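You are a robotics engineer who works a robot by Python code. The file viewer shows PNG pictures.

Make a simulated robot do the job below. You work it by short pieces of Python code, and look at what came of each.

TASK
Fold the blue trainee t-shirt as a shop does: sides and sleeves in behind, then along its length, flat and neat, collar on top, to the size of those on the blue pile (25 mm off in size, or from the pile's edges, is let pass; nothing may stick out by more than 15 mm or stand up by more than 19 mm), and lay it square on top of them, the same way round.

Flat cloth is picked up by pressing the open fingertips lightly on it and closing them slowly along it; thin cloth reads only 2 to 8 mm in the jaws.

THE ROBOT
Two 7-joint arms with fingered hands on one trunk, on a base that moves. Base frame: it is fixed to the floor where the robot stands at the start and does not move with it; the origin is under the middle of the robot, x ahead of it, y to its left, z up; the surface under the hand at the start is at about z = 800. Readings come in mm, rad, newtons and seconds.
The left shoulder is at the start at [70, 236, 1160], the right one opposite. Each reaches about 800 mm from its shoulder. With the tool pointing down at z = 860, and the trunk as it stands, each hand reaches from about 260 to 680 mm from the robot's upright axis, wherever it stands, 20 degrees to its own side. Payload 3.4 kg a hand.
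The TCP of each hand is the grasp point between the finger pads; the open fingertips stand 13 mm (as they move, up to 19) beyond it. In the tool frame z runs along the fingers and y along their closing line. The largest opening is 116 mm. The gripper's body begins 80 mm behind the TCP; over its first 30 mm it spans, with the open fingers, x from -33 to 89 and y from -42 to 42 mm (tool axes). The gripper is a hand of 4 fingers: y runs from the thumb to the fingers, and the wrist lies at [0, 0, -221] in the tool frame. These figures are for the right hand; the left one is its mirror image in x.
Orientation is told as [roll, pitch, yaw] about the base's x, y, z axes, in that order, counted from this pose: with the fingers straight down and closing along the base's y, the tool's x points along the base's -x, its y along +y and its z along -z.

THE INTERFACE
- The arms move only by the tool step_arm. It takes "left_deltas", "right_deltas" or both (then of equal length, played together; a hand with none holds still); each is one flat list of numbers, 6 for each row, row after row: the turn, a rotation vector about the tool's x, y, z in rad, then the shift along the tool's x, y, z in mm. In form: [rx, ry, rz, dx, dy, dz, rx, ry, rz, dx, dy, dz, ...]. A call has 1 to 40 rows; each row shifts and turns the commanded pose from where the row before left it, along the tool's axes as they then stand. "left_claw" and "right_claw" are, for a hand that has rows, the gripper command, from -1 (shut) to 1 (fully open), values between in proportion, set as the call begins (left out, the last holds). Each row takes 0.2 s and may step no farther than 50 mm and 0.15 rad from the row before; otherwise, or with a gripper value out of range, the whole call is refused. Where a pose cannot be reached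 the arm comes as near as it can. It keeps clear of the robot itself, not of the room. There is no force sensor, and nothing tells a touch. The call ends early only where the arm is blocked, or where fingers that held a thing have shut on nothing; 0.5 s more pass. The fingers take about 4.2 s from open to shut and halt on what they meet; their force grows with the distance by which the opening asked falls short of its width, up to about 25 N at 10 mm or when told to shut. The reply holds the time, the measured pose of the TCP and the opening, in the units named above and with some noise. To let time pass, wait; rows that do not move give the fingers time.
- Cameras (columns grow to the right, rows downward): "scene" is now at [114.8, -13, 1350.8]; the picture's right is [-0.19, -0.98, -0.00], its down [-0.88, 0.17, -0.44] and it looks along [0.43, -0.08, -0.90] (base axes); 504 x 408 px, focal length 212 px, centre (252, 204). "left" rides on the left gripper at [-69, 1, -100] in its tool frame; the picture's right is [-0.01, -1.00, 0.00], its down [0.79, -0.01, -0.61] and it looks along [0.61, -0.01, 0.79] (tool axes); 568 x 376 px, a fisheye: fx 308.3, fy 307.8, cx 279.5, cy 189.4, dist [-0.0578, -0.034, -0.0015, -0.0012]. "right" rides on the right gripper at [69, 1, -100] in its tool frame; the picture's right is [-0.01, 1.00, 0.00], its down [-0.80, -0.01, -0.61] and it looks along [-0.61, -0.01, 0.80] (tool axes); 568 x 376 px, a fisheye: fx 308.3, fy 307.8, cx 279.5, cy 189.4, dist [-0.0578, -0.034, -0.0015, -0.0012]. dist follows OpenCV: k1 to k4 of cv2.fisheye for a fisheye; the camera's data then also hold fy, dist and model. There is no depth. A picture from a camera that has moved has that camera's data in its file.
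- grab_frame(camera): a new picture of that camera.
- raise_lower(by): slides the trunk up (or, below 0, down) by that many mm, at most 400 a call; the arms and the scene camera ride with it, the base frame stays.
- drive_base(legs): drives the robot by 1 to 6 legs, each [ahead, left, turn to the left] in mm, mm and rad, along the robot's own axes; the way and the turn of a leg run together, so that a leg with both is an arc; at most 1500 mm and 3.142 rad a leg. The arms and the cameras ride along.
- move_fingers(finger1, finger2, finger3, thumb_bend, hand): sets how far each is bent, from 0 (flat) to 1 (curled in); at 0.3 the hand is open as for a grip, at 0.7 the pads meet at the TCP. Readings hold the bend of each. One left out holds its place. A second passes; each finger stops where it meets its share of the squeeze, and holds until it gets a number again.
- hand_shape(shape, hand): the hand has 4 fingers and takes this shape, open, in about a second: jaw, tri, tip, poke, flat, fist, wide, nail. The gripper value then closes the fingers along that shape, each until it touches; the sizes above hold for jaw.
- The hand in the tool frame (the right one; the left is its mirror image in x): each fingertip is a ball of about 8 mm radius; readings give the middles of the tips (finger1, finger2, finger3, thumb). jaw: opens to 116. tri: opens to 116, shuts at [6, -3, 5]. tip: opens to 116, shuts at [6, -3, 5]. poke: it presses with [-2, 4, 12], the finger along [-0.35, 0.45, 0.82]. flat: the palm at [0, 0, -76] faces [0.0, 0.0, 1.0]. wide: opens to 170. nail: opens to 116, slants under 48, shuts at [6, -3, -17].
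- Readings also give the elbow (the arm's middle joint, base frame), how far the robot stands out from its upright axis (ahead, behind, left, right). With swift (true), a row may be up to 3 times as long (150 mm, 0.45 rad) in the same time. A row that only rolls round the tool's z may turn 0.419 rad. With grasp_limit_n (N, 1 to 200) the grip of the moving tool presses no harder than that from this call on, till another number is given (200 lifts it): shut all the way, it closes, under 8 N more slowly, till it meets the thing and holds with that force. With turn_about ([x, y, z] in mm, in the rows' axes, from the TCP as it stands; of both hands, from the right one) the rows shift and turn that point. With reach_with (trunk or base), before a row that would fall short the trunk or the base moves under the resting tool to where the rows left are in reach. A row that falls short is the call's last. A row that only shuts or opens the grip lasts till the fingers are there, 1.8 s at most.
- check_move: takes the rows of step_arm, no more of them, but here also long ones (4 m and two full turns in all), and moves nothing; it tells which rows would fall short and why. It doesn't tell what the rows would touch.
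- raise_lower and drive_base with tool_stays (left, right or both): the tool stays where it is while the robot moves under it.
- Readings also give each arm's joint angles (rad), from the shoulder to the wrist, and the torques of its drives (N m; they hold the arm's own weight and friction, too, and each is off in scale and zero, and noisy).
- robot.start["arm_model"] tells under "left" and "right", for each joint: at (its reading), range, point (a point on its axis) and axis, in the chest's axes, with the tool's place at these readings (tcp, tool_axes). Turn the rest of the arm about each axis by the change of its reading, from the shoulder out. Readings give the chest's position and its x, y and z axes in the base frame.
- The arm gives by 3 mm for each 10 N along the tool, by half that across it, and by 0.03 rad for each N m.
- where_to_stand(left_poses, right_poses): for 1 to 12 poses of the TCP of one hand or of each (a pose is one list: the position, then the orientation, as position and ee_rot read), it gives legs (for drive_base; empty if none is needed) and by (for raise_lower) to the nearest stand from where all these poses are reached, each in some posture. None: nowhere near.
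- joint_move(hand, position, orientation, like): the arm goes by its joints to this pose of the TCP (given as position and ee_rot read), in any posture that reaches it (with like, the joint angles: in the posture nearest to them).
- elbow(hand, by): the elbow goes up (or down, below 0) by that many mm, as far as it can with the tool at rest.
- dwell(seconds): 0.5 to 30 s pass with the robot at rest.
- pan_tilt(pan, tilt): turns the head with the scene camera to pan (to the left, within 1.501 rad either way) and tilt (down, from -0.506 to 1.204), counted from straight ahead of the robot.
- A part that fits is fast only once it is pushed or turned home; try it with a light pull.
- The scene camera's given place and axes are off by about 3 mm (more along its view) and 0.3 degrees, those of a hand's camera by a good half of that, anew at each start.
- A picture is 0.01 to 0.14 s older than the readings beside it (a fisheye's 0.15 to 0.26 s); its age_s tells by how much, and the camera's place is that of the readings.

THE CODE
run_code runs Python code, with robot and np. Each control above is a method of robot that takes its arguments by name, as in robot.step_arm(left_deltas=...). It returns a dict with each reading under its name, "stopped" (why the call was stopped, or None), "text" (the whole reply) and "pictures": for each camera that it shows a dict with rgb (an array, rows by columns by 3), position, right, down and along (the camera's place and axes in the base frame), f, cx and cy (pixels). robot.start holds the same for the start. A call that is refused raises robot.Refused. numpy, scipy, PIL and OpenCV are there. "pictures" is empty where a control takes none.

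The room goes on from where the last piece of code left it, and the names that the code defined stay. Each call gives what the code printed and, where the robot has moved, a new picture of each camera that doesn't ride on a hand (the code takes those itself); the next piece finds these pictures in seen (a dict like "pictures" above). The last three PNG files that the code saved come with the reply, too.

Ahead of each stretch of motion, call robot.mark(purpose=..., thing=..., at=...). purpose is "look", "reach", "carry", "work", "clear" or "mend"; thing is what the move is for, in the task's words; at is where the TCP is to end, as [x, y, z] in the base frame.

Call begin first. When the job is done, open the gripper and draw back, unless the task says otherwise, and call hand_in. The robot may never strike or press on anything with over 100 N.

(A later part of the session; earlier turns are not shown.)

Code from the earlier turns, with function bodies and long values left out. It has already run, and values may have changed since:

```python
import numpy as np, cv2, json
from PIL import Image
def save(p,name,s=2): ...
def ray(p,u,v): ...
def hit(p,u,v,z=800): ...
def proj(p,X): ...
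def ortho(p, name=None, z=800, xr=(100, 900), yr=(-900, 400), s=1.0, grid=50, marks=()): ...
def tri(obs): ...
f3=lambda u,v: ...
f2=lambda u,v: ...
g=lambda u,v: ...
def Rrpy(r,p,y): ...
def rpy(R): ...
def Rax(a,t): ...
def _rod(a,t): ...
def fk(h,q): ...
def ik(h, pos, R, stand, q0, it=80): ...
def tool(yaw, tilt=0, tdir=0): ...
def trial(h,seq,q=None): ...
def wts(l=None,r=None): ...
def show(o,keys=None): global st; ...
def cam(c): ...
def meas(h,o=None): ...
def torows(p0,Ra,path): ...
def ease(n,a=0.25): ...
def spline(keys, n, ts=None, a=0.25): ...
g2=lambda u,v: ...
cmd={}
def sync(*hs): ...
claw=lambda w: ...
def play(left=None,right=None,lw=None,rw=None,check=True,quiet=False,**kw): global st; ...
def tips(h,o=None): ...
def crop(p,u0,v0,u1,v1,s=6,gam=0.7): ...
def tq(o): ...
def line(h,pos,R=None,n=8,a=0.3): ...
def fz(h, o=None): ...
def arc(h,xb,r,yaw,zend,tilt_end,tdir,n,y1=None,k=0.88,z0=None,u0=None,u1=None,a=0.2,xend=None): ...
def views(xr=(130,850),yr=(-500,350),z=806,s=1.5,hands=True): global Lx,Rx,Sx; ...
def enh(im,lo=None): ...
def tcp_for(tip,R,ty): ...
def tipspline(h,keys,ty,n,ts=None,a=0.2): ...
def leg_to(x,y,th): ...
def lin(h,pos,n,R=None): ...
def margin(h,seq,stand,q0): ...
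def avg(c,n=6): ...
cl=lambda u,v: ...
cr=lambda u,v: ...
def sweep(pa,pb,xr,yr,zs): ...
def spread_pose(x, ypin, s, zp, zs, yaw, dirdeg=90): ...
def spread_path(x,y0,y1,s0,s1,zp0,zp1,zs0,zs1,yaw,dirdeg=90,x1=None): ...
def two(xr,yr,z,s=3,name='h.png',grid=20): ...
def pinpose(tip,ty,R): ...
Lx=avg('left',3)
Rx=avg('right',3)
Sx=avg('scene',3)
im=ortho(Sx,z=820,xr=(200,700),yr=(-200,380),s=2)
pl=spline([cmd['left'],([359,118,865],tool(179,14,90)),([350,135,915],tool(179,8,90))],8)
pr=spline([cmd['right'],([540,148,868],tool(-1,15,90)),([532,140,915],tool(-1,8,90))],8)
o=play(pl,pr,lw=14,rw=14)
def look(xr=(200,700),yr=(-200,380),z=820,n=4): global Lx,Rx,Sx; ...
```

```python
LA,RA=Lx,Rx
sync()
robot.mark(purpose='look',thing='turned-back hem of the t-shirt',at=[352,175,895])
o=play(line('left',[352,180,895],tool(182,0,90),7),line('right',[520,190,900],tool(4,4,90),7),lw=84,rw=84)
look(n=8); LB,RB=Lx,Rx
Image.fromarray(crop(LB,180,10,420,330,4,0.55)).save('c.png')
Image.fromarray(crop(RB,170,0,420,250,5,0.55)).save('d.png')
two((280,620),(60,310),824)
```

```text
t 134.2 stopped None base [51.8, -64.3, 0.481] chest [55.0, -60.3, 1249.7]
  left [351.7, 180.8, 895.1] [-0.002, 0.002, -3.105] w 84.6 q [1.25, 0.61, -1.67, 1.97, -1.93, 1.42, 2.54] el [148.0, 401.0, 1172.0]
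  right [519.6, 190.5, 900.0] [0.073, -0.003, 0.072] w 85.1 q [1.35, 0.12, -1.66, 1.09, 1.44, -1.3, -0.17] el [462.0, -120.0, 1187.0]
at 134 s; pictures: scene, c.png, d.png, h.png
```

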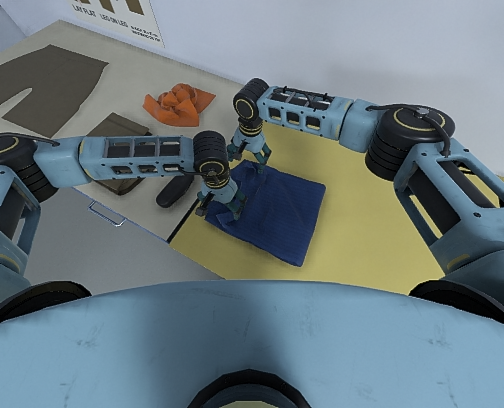

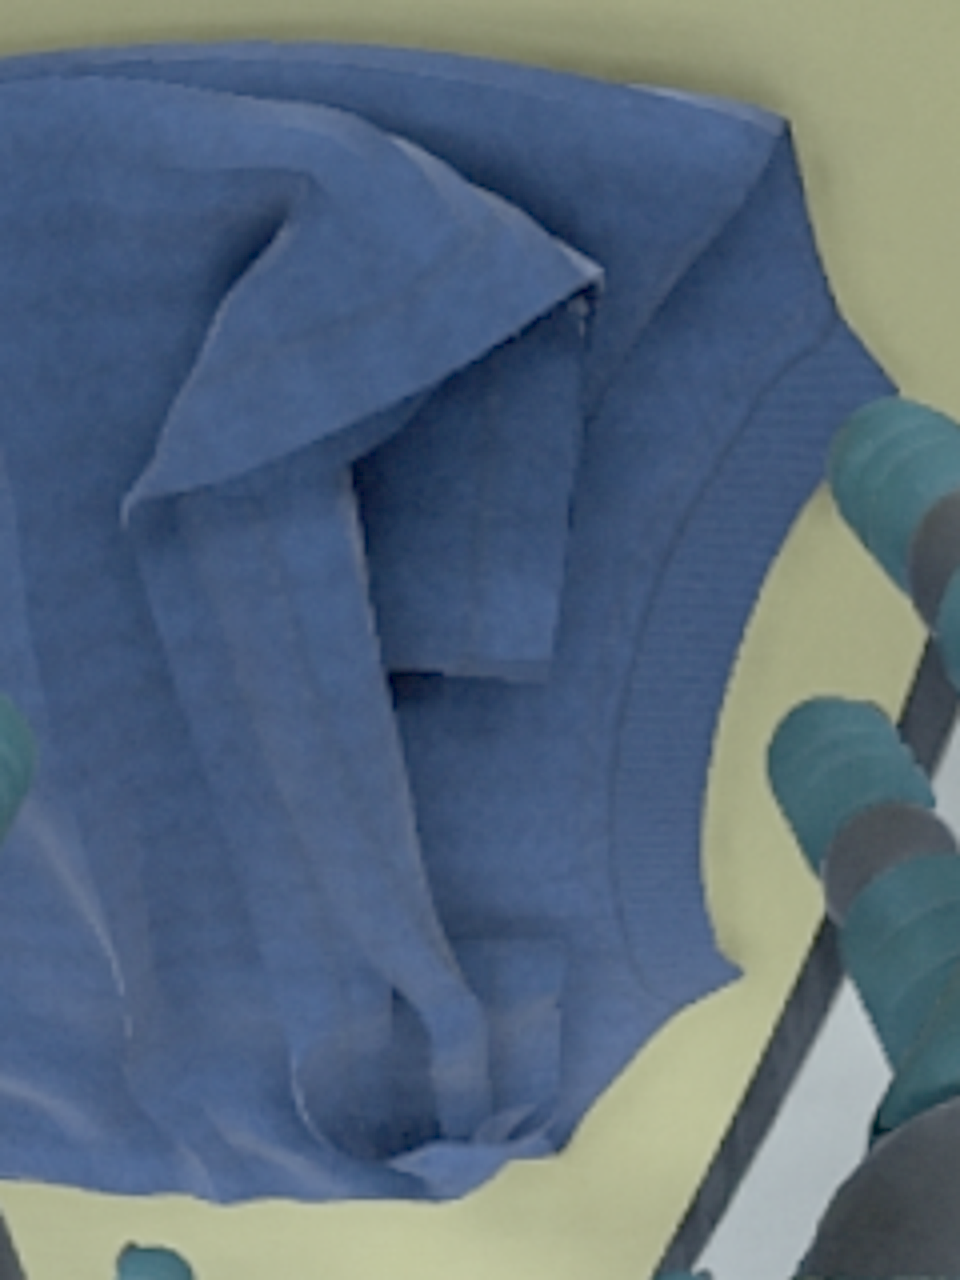

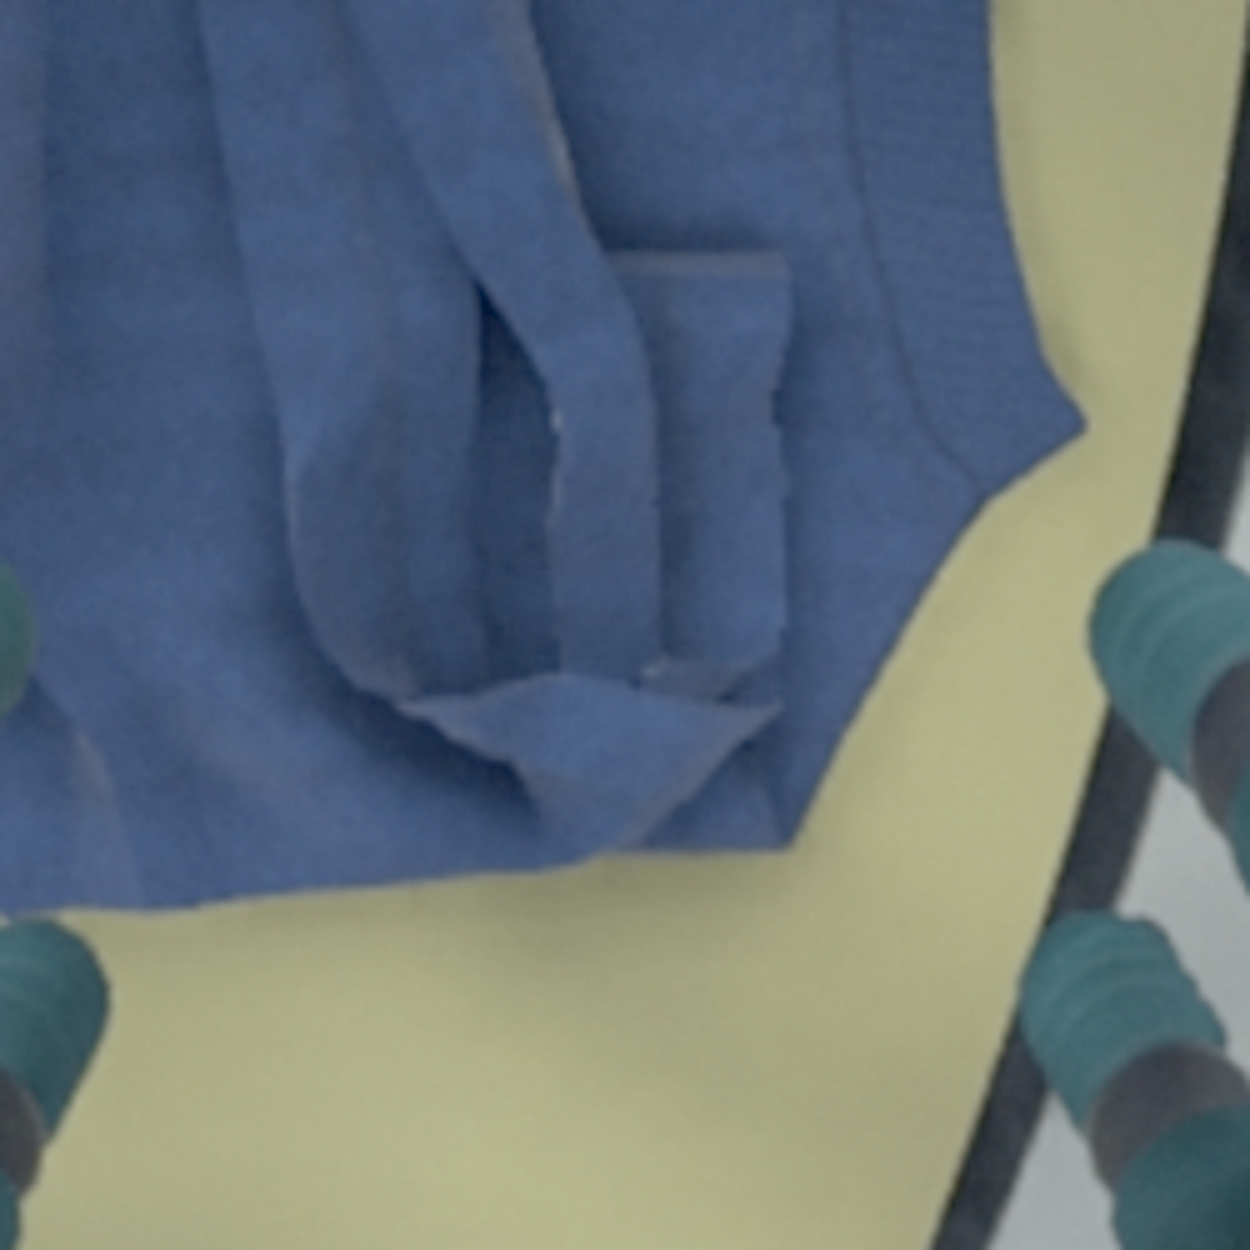

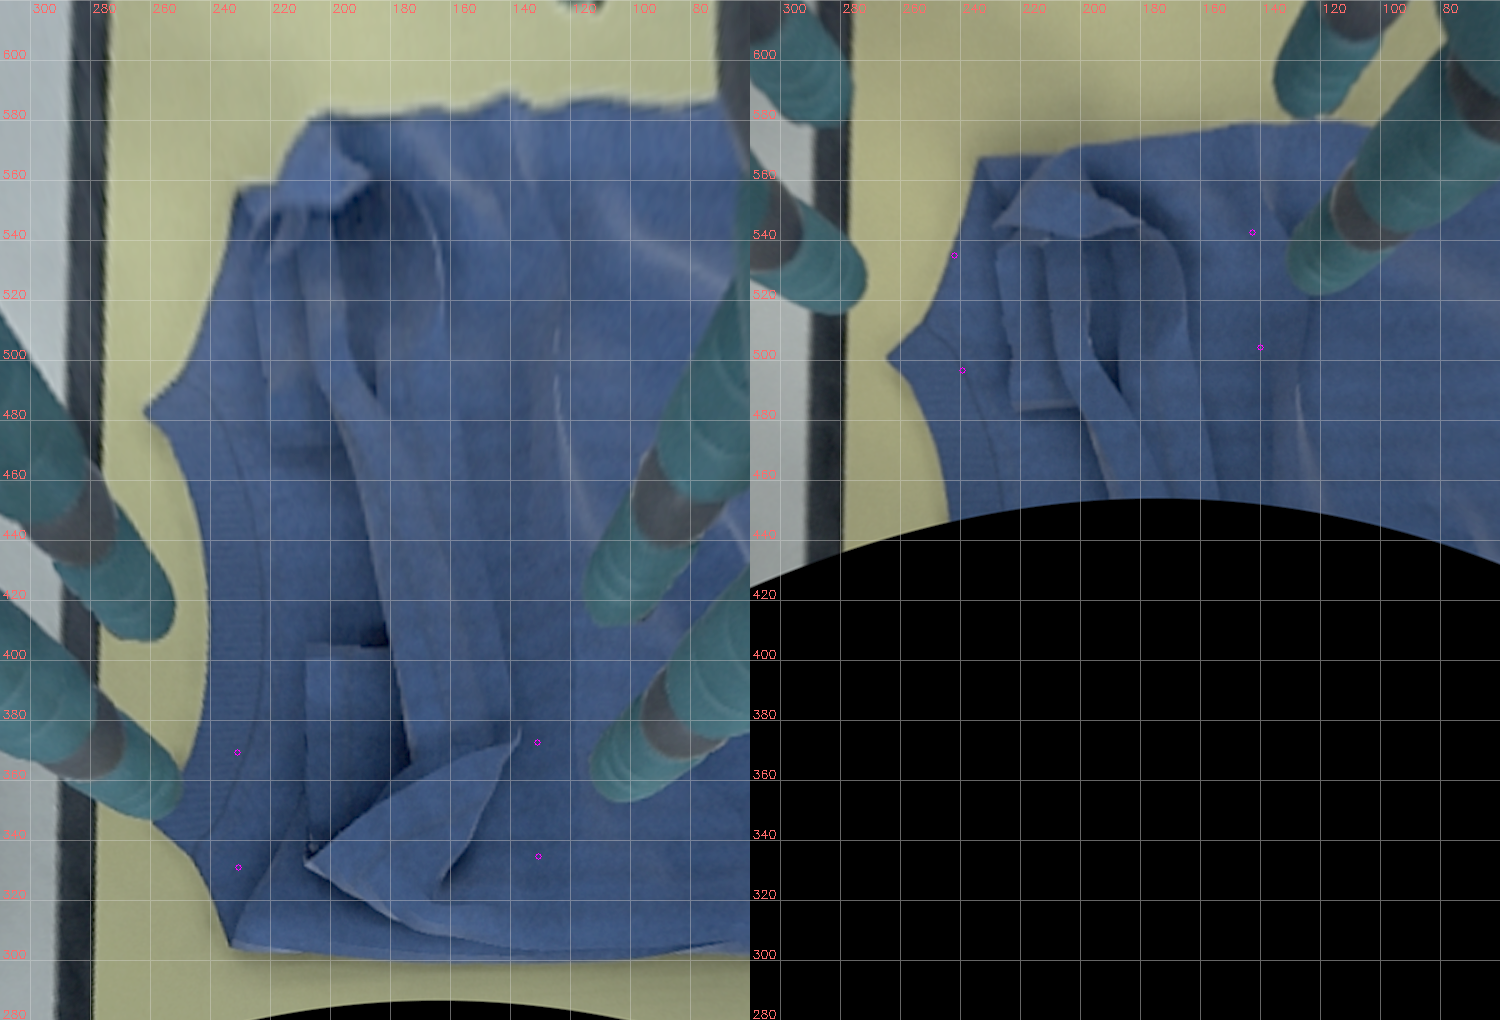

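```python
def fingermask(p):
    im=cv2.GaussianBlur(p['rgb'].astype(np.float32),(0,0),1); r,g,b=im[...,0],im[...,1],im[...,2]
    blue=(b>g*1.22)&(b>r*1.3); yel=(r>b*1.15)&(g>b*1.2)
    ok=(blue|yel).astype(np.uint8); ok=cv2.morphologyEx(ok,cv2.MORPH_CLOSE,np.ones((5,5),np.uint8)); ok=cv2.morphologyEx(ok,cv2.MORPH_OPEN,np.ones((7,7),np.uint8)); return cv2.erode(ok,np.ones((5,5),np.uint8))
def heightmap(pairs,xr,yr,zs,s=1.0,win=7,hp=5):
    cache={}
    def prep(p):
        if id(p) not in cache:
            q=dict(p); g=np.log(p['rgb'].astype(np.float32).mean(2)+5); m=fingermask(p).astype(np.float32)
            q['rgb']=np.dstack([g,m,m]); cache[id(p)]=q
        return cache[id(p)]
    cost=[]
    for z in zs:
        num=0;den=0; ims={}
        for pa,pb in pairs:
            for p in (pa,pb):
                if id(p) not in ims:
                    o=ortho(prep(p),z=z,xr=xr,yr=yr,s=s,grid=0); m=(o[...,1]>0.95).astype(np.float32); g=o[...,0]*m
                    G=lambda i,sg:cv2.GaussianBlur(i,(0,0),sg)
                    ims[id(p)]=((G(g,0.8)/(G(m,0.8)+1e-4)-G(g,hp)/(G(m,hp)+1e-4))*m,m)
            (a,ma),(b,mb)=ims[id(pa)],ims[id(pb)]; m=ma*mb
            w=G(m,win); n=G(a*b*m,win)/(np.sqrt(G(a*a*m,win)*G(b*b*m,win))+1e-7)
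            wt=(w>0.6)*1.0; num=num+n*wt; den=den+wt
        cost.append(np.where(den>0,num/(den+0.3),-1))
    cost=np.array(cost); return np.array(zs)[cost.argmax(0)],cost.max(0)
xr,yr=(295,595),(90,270)
H,Cf=heightmap([(LA,LB),(RA,RB),(LB,RB)],xr,yr,np.arange(800,856,1.))
print('     ',' '.join('%4d'%y for y in range(260,99,-10)))
for x in range(580,299,-10):
    print(x,' ',' '.join(('%4d'%H[xr[1]-x,yr[1]-y] if Cf[xr[1]-x,yr[1]-y]>0.45 else '   .') for y in range(260,99,-10)))
```

```text
260  250  240  230  220  210  200  190  180  170  160  150  140  130  120  110  100
580    800  800    .    .    .    .    .    .    .    .    .    .    .    .    .    .  804
570    809  800  800    .    .    .    .    .    .    .    .    .    .    .    .    .  808
560    809  809    .    .    .    .    .    .    .    .  830  830    .    .    .    .  819
550    807    .    .    .    .    .    .    .    .    .    .    .    .    .    .    .    .
540    807    .    .    .    .    .    .    .    .    .    .    .    .  828  849    .    .
530    801    .    .    .  821  823  825  826    .    .    .    .    .  830  852    .    .
520    802  802    .  817  822  826  828  829    .    .    .  834    .    .    .    .    .
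510    803    .    .  819  823  825  830  830  825    .    .  831    .    .    .    .    .
500    807  809    .  822  824  827  829  827  826  827  830  830  822    .    .    .    .
490    809  810  812  823  825  827  827  827  826  827  821  820  827    .    .    .    .
480    810  810  811  811  810  826  826    .    .    .  820  820  825    .    .    .    .
470    810  810  811  808    .    .  825  825    .    .  820  820    .    .    .    .    .
460    813  814  814  816    .    .  822  825  826    .  820  820    .    .    .    .    .
450    816  817  817    .    .    .    .    .    .    .    .    .    .    .    .    .    .
440      .    .    .    .    .    .    .    .    .    .    .    .    .    .    .    .    .
430      .    .    .    .    .    .    .  823  823    .    .    .    .    .    .    .    .
420      .    .    .    .    .    .    .  825  825  826    .    .    .    .    .    .    .
410      .    .    .    .    .    .    .    .  826  827    .    .  824    .    .    .    .
400    810    .    .    .    .    .    .    .    .    .    .  825  824    .    .    .    .
390    810  810  810    .    .    .    .    .    .    .    .    .  825    .    .    .    .
380      .  810  810  811    .    .    .    .    .    .    .    .    .    .    .    .    .
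370      .  811  811  812  816  818    .    .    .    .    .    .    .    .    .    .    .
360      .  811  812  813  817    .    .  837    .    .    .    .    .    .    .    .    .
350    807  808  811  814    .    .    .  840  838  838  828  826  829    .    .    .    .
340    807  808  808    .    .    .  842  842  840  828  828  828  828    .    .    .    .
330    808  808  808    .    .    .  825  826  827  828  828  828  827  824  826  825  814
320    808  809  810    .    .  825  826  826  825  828  828  828  827  825  827  827  827
310    812  814  814  815  817  823  825  825  825  825  823  820  816  800  812  812  812
300    814  815  815  815  815  812  821  824  825  825  821  818  812  800  800  811  812
at 134 s; pictures: none, as the robot has not moved
```

```python
sync()
robot.mark(purpose='mend',thing='turned-back hem of the t-shirt',at=[420,180,836])
RL=tool(190,10,100); RR=tool(2,8,90)
tl=tcp_for([424,152,828],RL,28.5); tr=tcp_for([448,-22,811],RR,-15)
pl=spline([cmd['left'],(tl+[0,0,35],RL),(tl,RL)],14,ts=np.array([0,.65,1.]))
pr=spline([cmd['right'],(tr+[0,10,50],RR),(tr,RR)],14,ts=np.array([0,.65,1.]))
o=play(pl,pr,lw=41,rw=14); tq(o); print(np.round(tips('left')),np.round(tips('right')))
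look(); Image.fromarray(crop(Lx,150,20,430,330,4,0.55)).save('d.png')
```

```text
t 138.5 stopped None base [51.8, -64.3, 0.481] chest [54.2, -61.8, 1249.7]
  left [419.1, 178.4, 837.9] [-0.173, 0.0, -2.972] w 40.0 q [1.2, 0.27, -1.73, 1.5, -2.02, 1.44, 2.59] el [208.0, 336.0, 1148.0]
  right [448.3, -9.8, 820.5] [0.136, -0.007, 0.035] w 15.6 q [1.21, 0.82, -1.87, 1.98, 1.05, -1.04, 0.18] el [474.0, -315.0, 1170.0]
   left tq [12.55, 0.06, 5.41, 1.11, 0.0, 0.3, 0.01] tips [[-19.0, 27.5, 5.5], [19.5, 28.3, 4.6], [18.5, -28.9, 4.5], [-19.3, -27.4, 4.9]] bend [0.56, 0.56, 0.56, 0.56]
   right tq [7.09, 0.99, 2.76, 1.28, -0.01, -0.11, 0.01] tips [[18.3, 15.1, 5.3], [-18.5, 14.6, 5.3], [-19.4, -14.1, 4.3], [19.5, -14.6, 4.3]] bend [0.65, 0.65, 0.66, 0.64]
[[405. 149. 828.]
 [443. 155. 828.]
 [432. 210. 838.]
 [395. 203. 838.]] [[429.   5. 817.]
 [466.   6. 817.]
 [468. -22. 814.]
 [429. -24. 814.]]
at 139 s; pictures: scene, c.png, o.png, d.png
```

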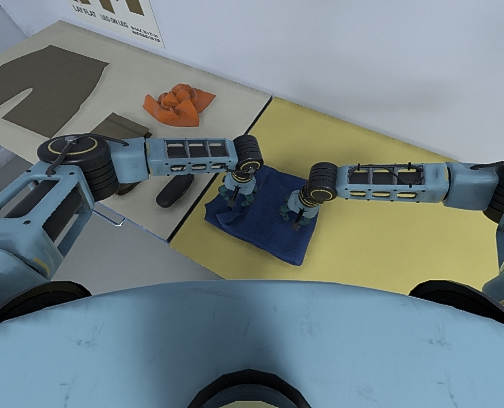

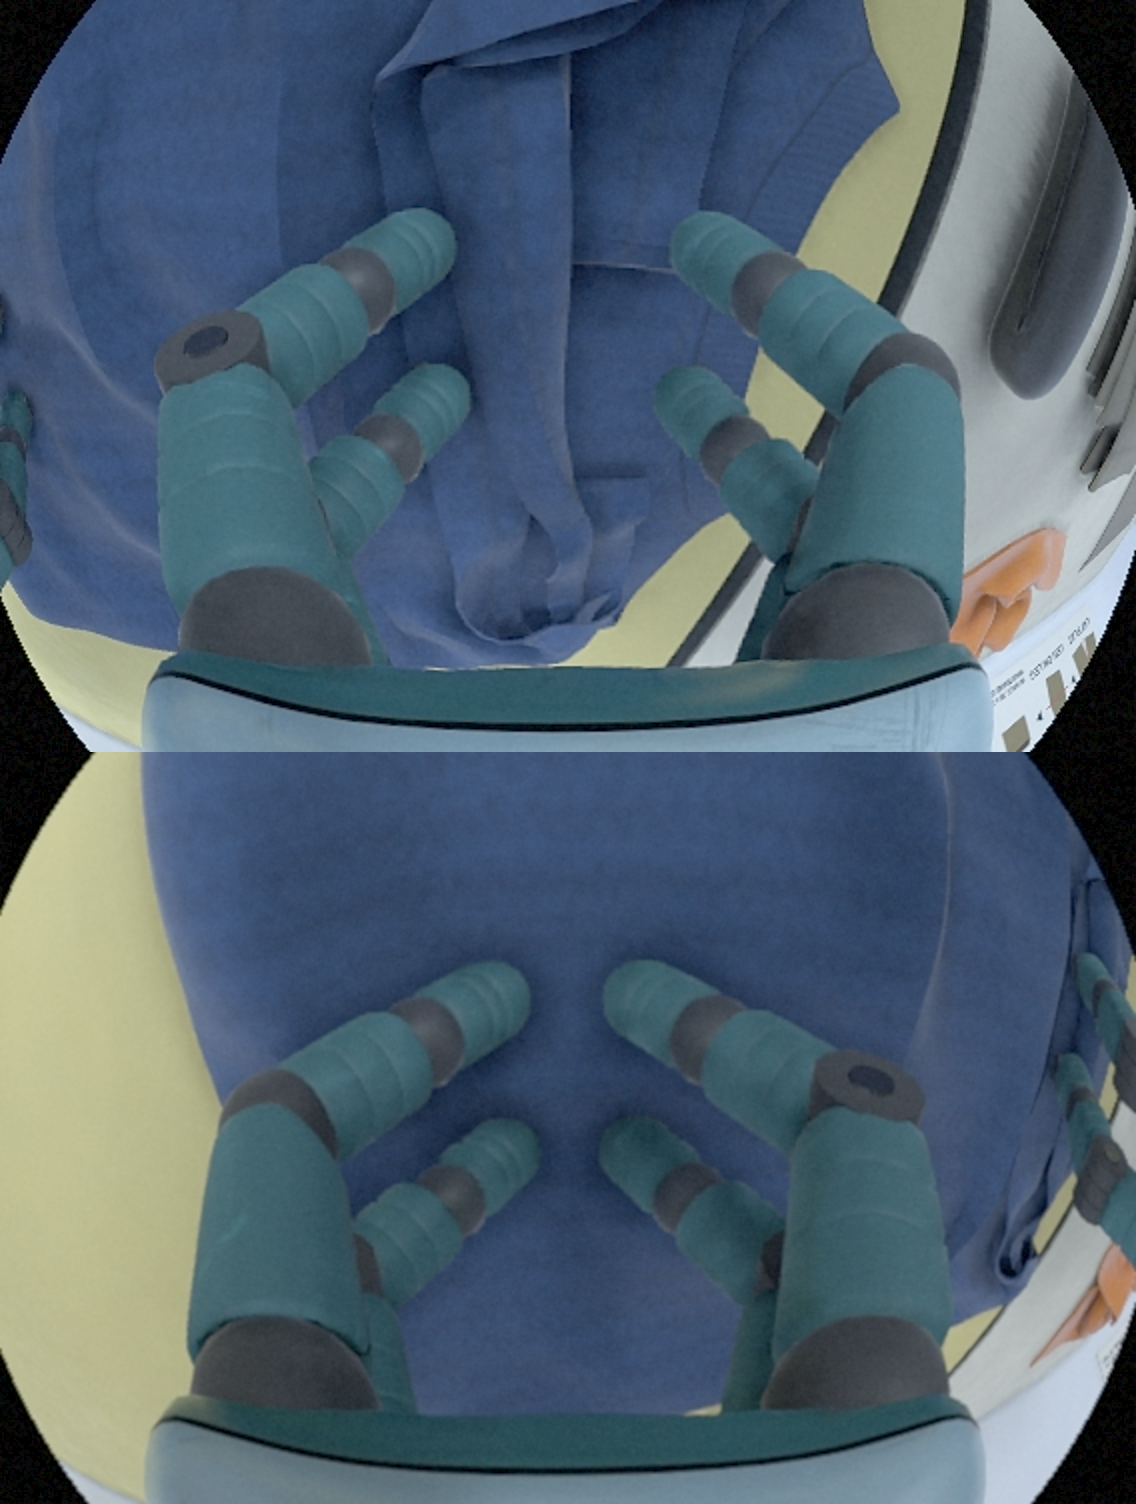

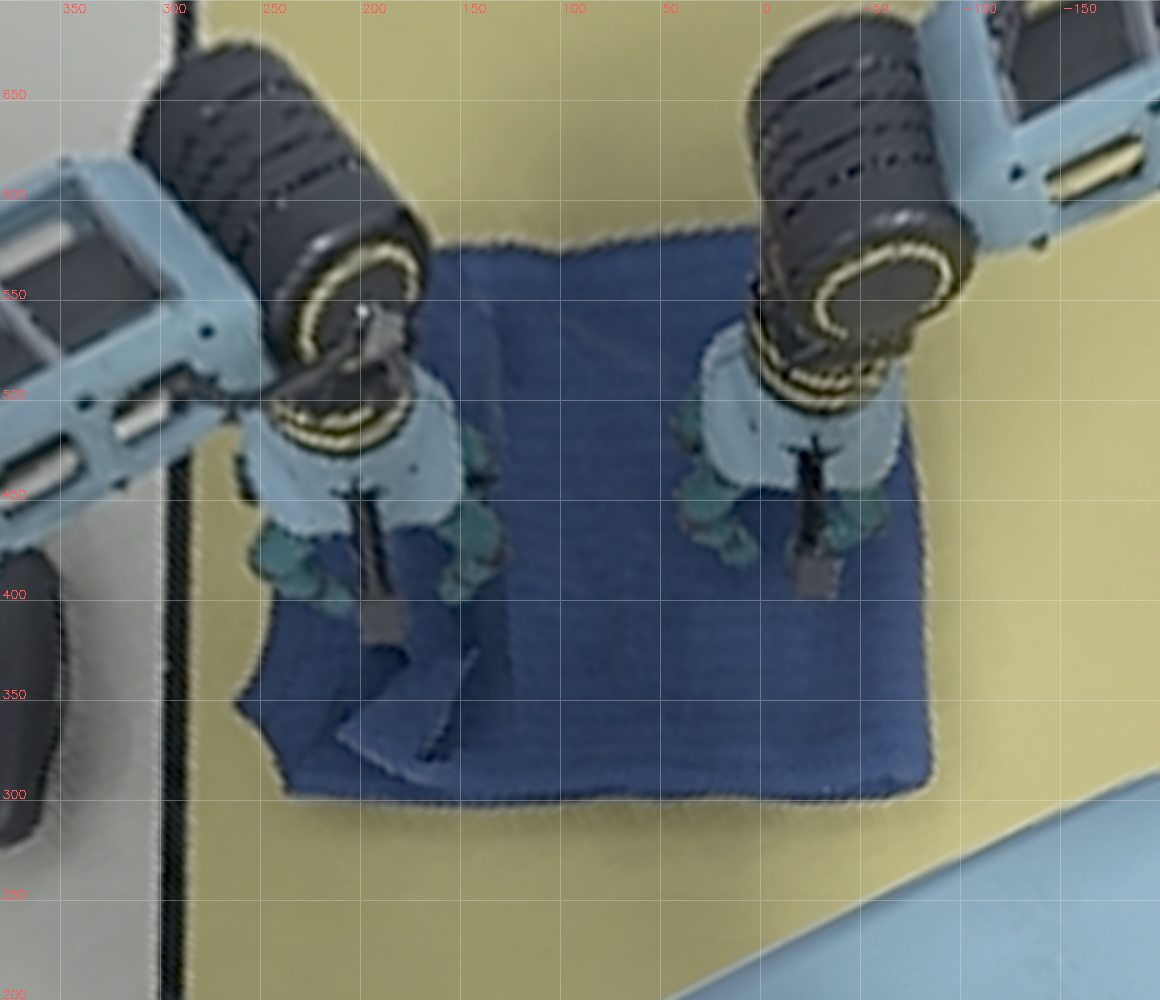

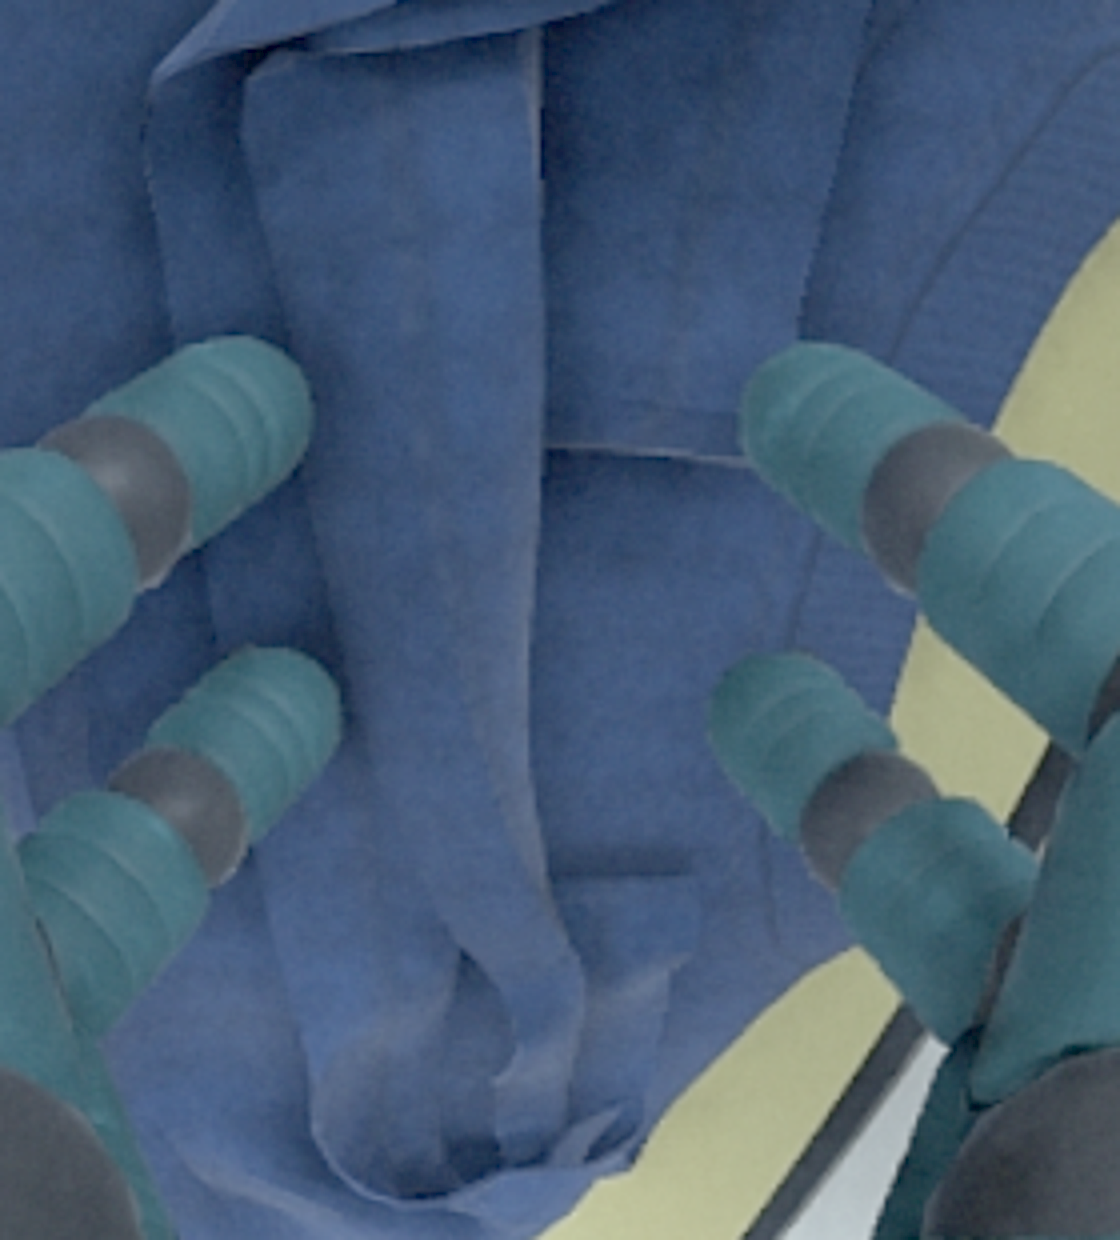

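```python
pl=tipspline('left',[([423.5,155,825],RL),([419,192,825],RL)],28.5,10,a=0.25)
o=play(pl); print(np.round(tips('left')))
look(); Image.fromarray(crop(Lx,150,0,430,330,4,0.55)).save('d.png')
```

```text
t 140.9 stopped None base [51.8, -64.3, 0.481] chest [54.0, -61.5, 1249.8]
  left [414.0, 218.4, 834.3] [-0.171, 0.0, -2.972] w 40.0 q [1.21, 0.38, -1.73, 1.53, -2.02, 1.41, 2.52] el [191.0, 358.0, 1151.0]
  right [448.3, -9.3, 821.0] [0.136, -0.009, 0.035] w 14.0 q [1.21, 0.82, -1.87, 1.98, 1.05, -1.04, 0.18] el [474.0, -315.0, 1170.0]
[[400. 189. 824.]
 [438. 195. 825.]
 [427. 250. 835.]
 [390. 243. 834.]]
at 141 s; pictures: scene, c.png, o.png, d.png
```

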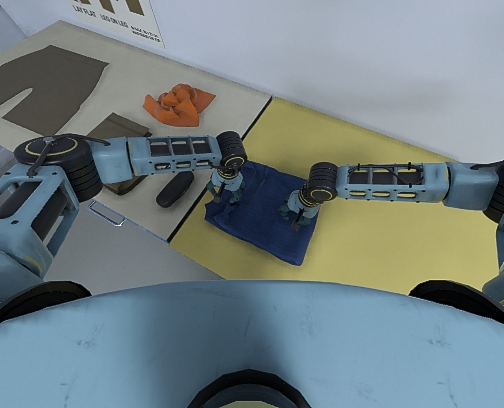

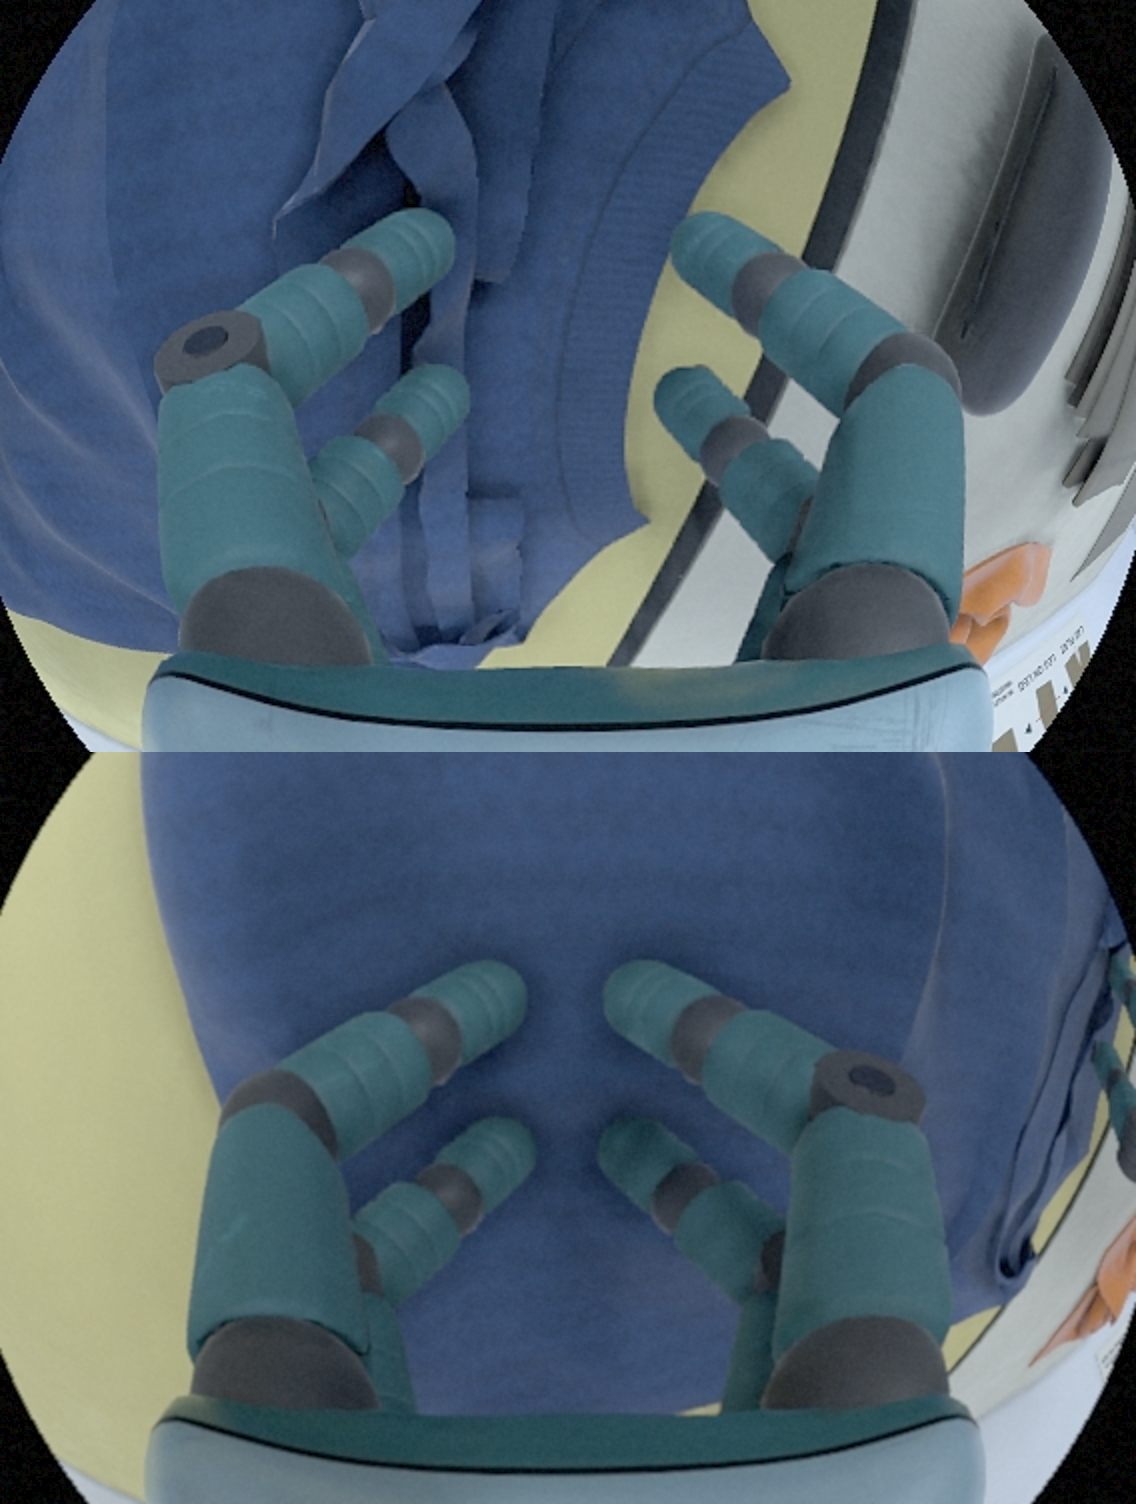

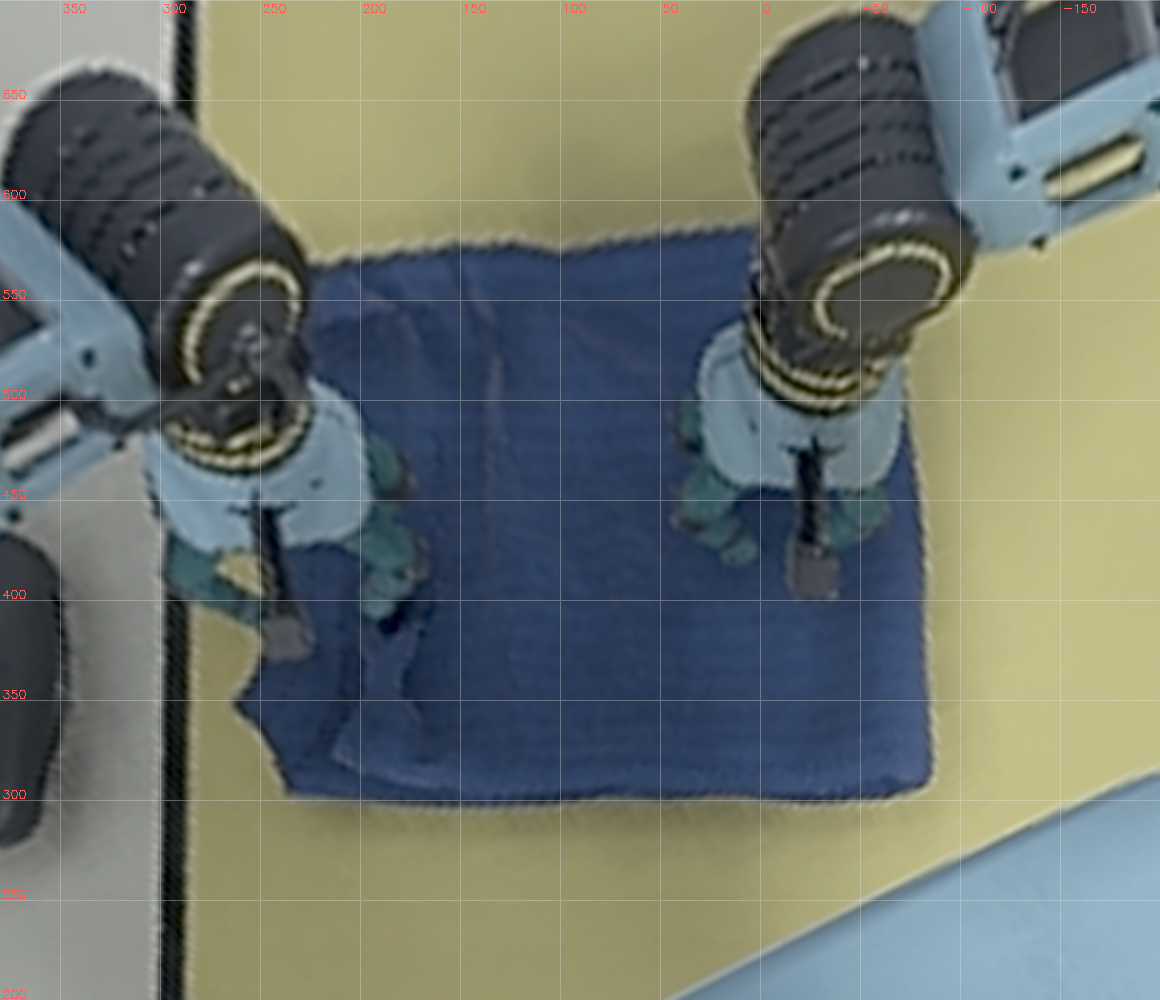

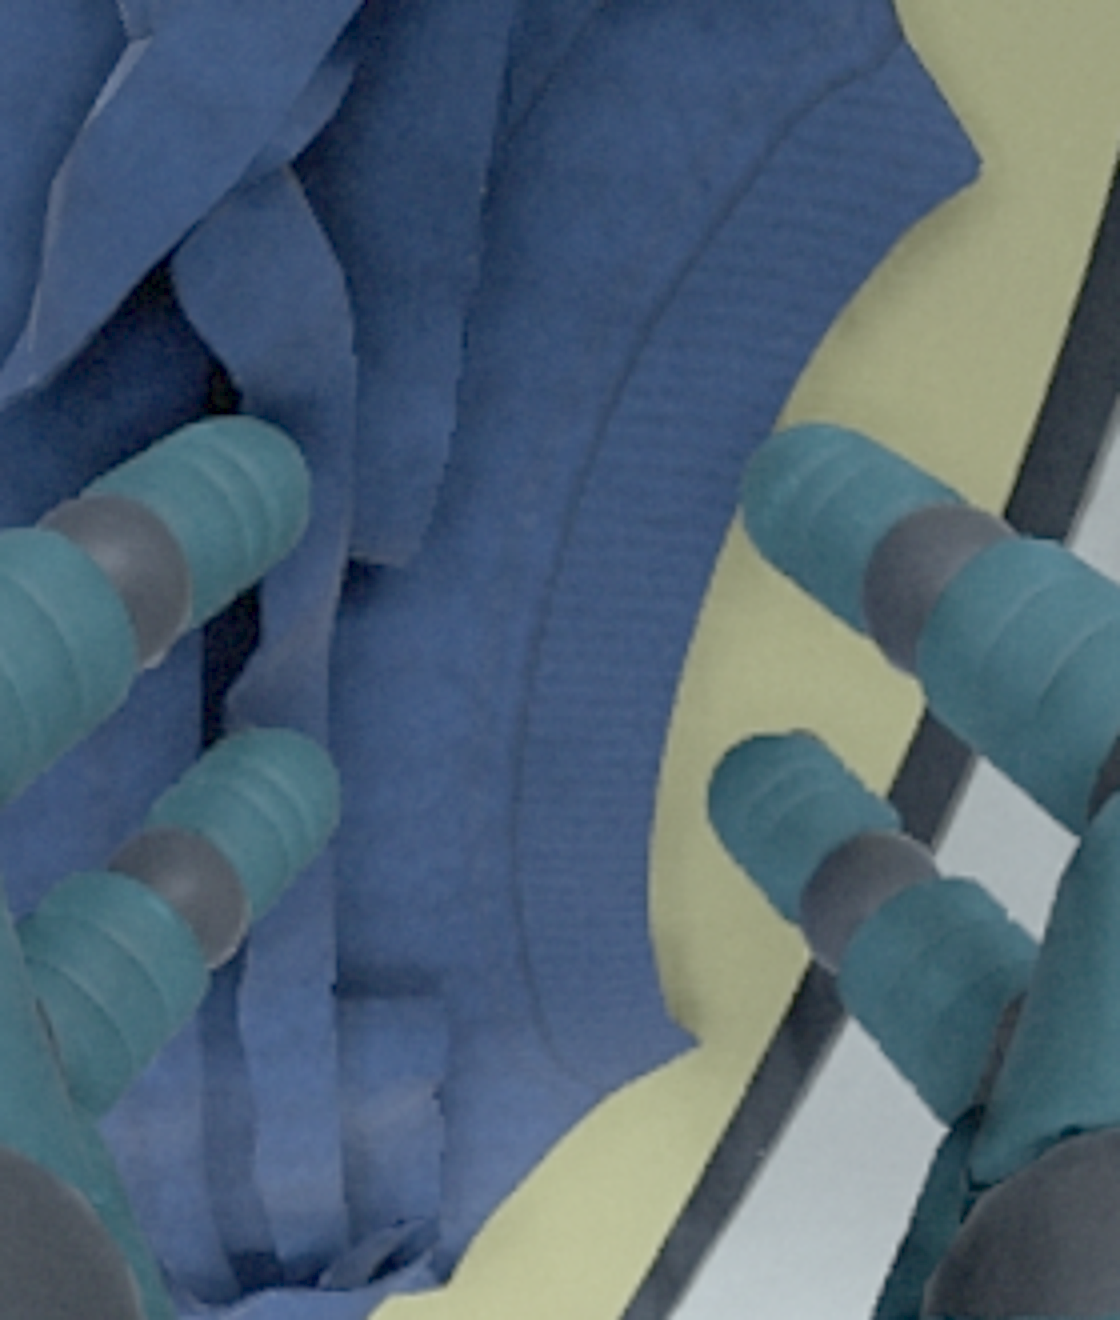

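```python
print(cmd['left'][0].round(1), cmd['right'][0].round(1))
robot.mark(purpose='mend',thing='turned-back hem of the t-shirt',at=[411,250,833])
p1=tipspline('left',[([417,208,823.5],RL),([415,228,822],RL)],28.5,8,a=0.25)
sv=cmd['left']; cmd['left']=p1[-1]
p2=tipspline('left',[([414,228,845],RL),([418,165,868],tool(187,10,97))],28.5,9,a=0.3)
cmd['left']=sv
o=play(p1+p2); print(np.round(tips('left')))
look(n=6); LA=Lx
Image.fromarray(crop(Lx,150,0,430,330,4,0.55)).save('d.png')
im=ortho(Lx,z=823,xr=(300,600),yr=(90,290),s=4,grid=20,marks=tips('left')); Image.fromarray((255*(im/255.)**0.55).astype(np.uint8)).save('h.png')
```

```text
[414.3 218.8 834.9] [447.5  -7.9 818. ]
t 145.0 stopped None base [51.8, -64.3, 0.481] chest [54.0, -61.5, 1249.7]
  left [414.3, 192.1, 877.5] [-0.175, 0.002, -3.021] w 40.0 q [1.28, 0.35, -1.71, 1.62, -1.96, 1.5, 2.55] el [201.0, 356.0, 1170.0]
  right [448.3, -9.2, 821.0] [0.136, -0.009, 0.035] w 14.5 q [1.21, 0.82, -1.87, 1.98, 1.05, -1.04, 0.18] el [474.0, -315.0, 1170.0]
[[399. 164. 867.]
 [437. 168. 868.]
 [429. 223. 878.]
 [392. 217. 877.]]
at 147 s; pictures: scene, o.png, d.png, h.png
```

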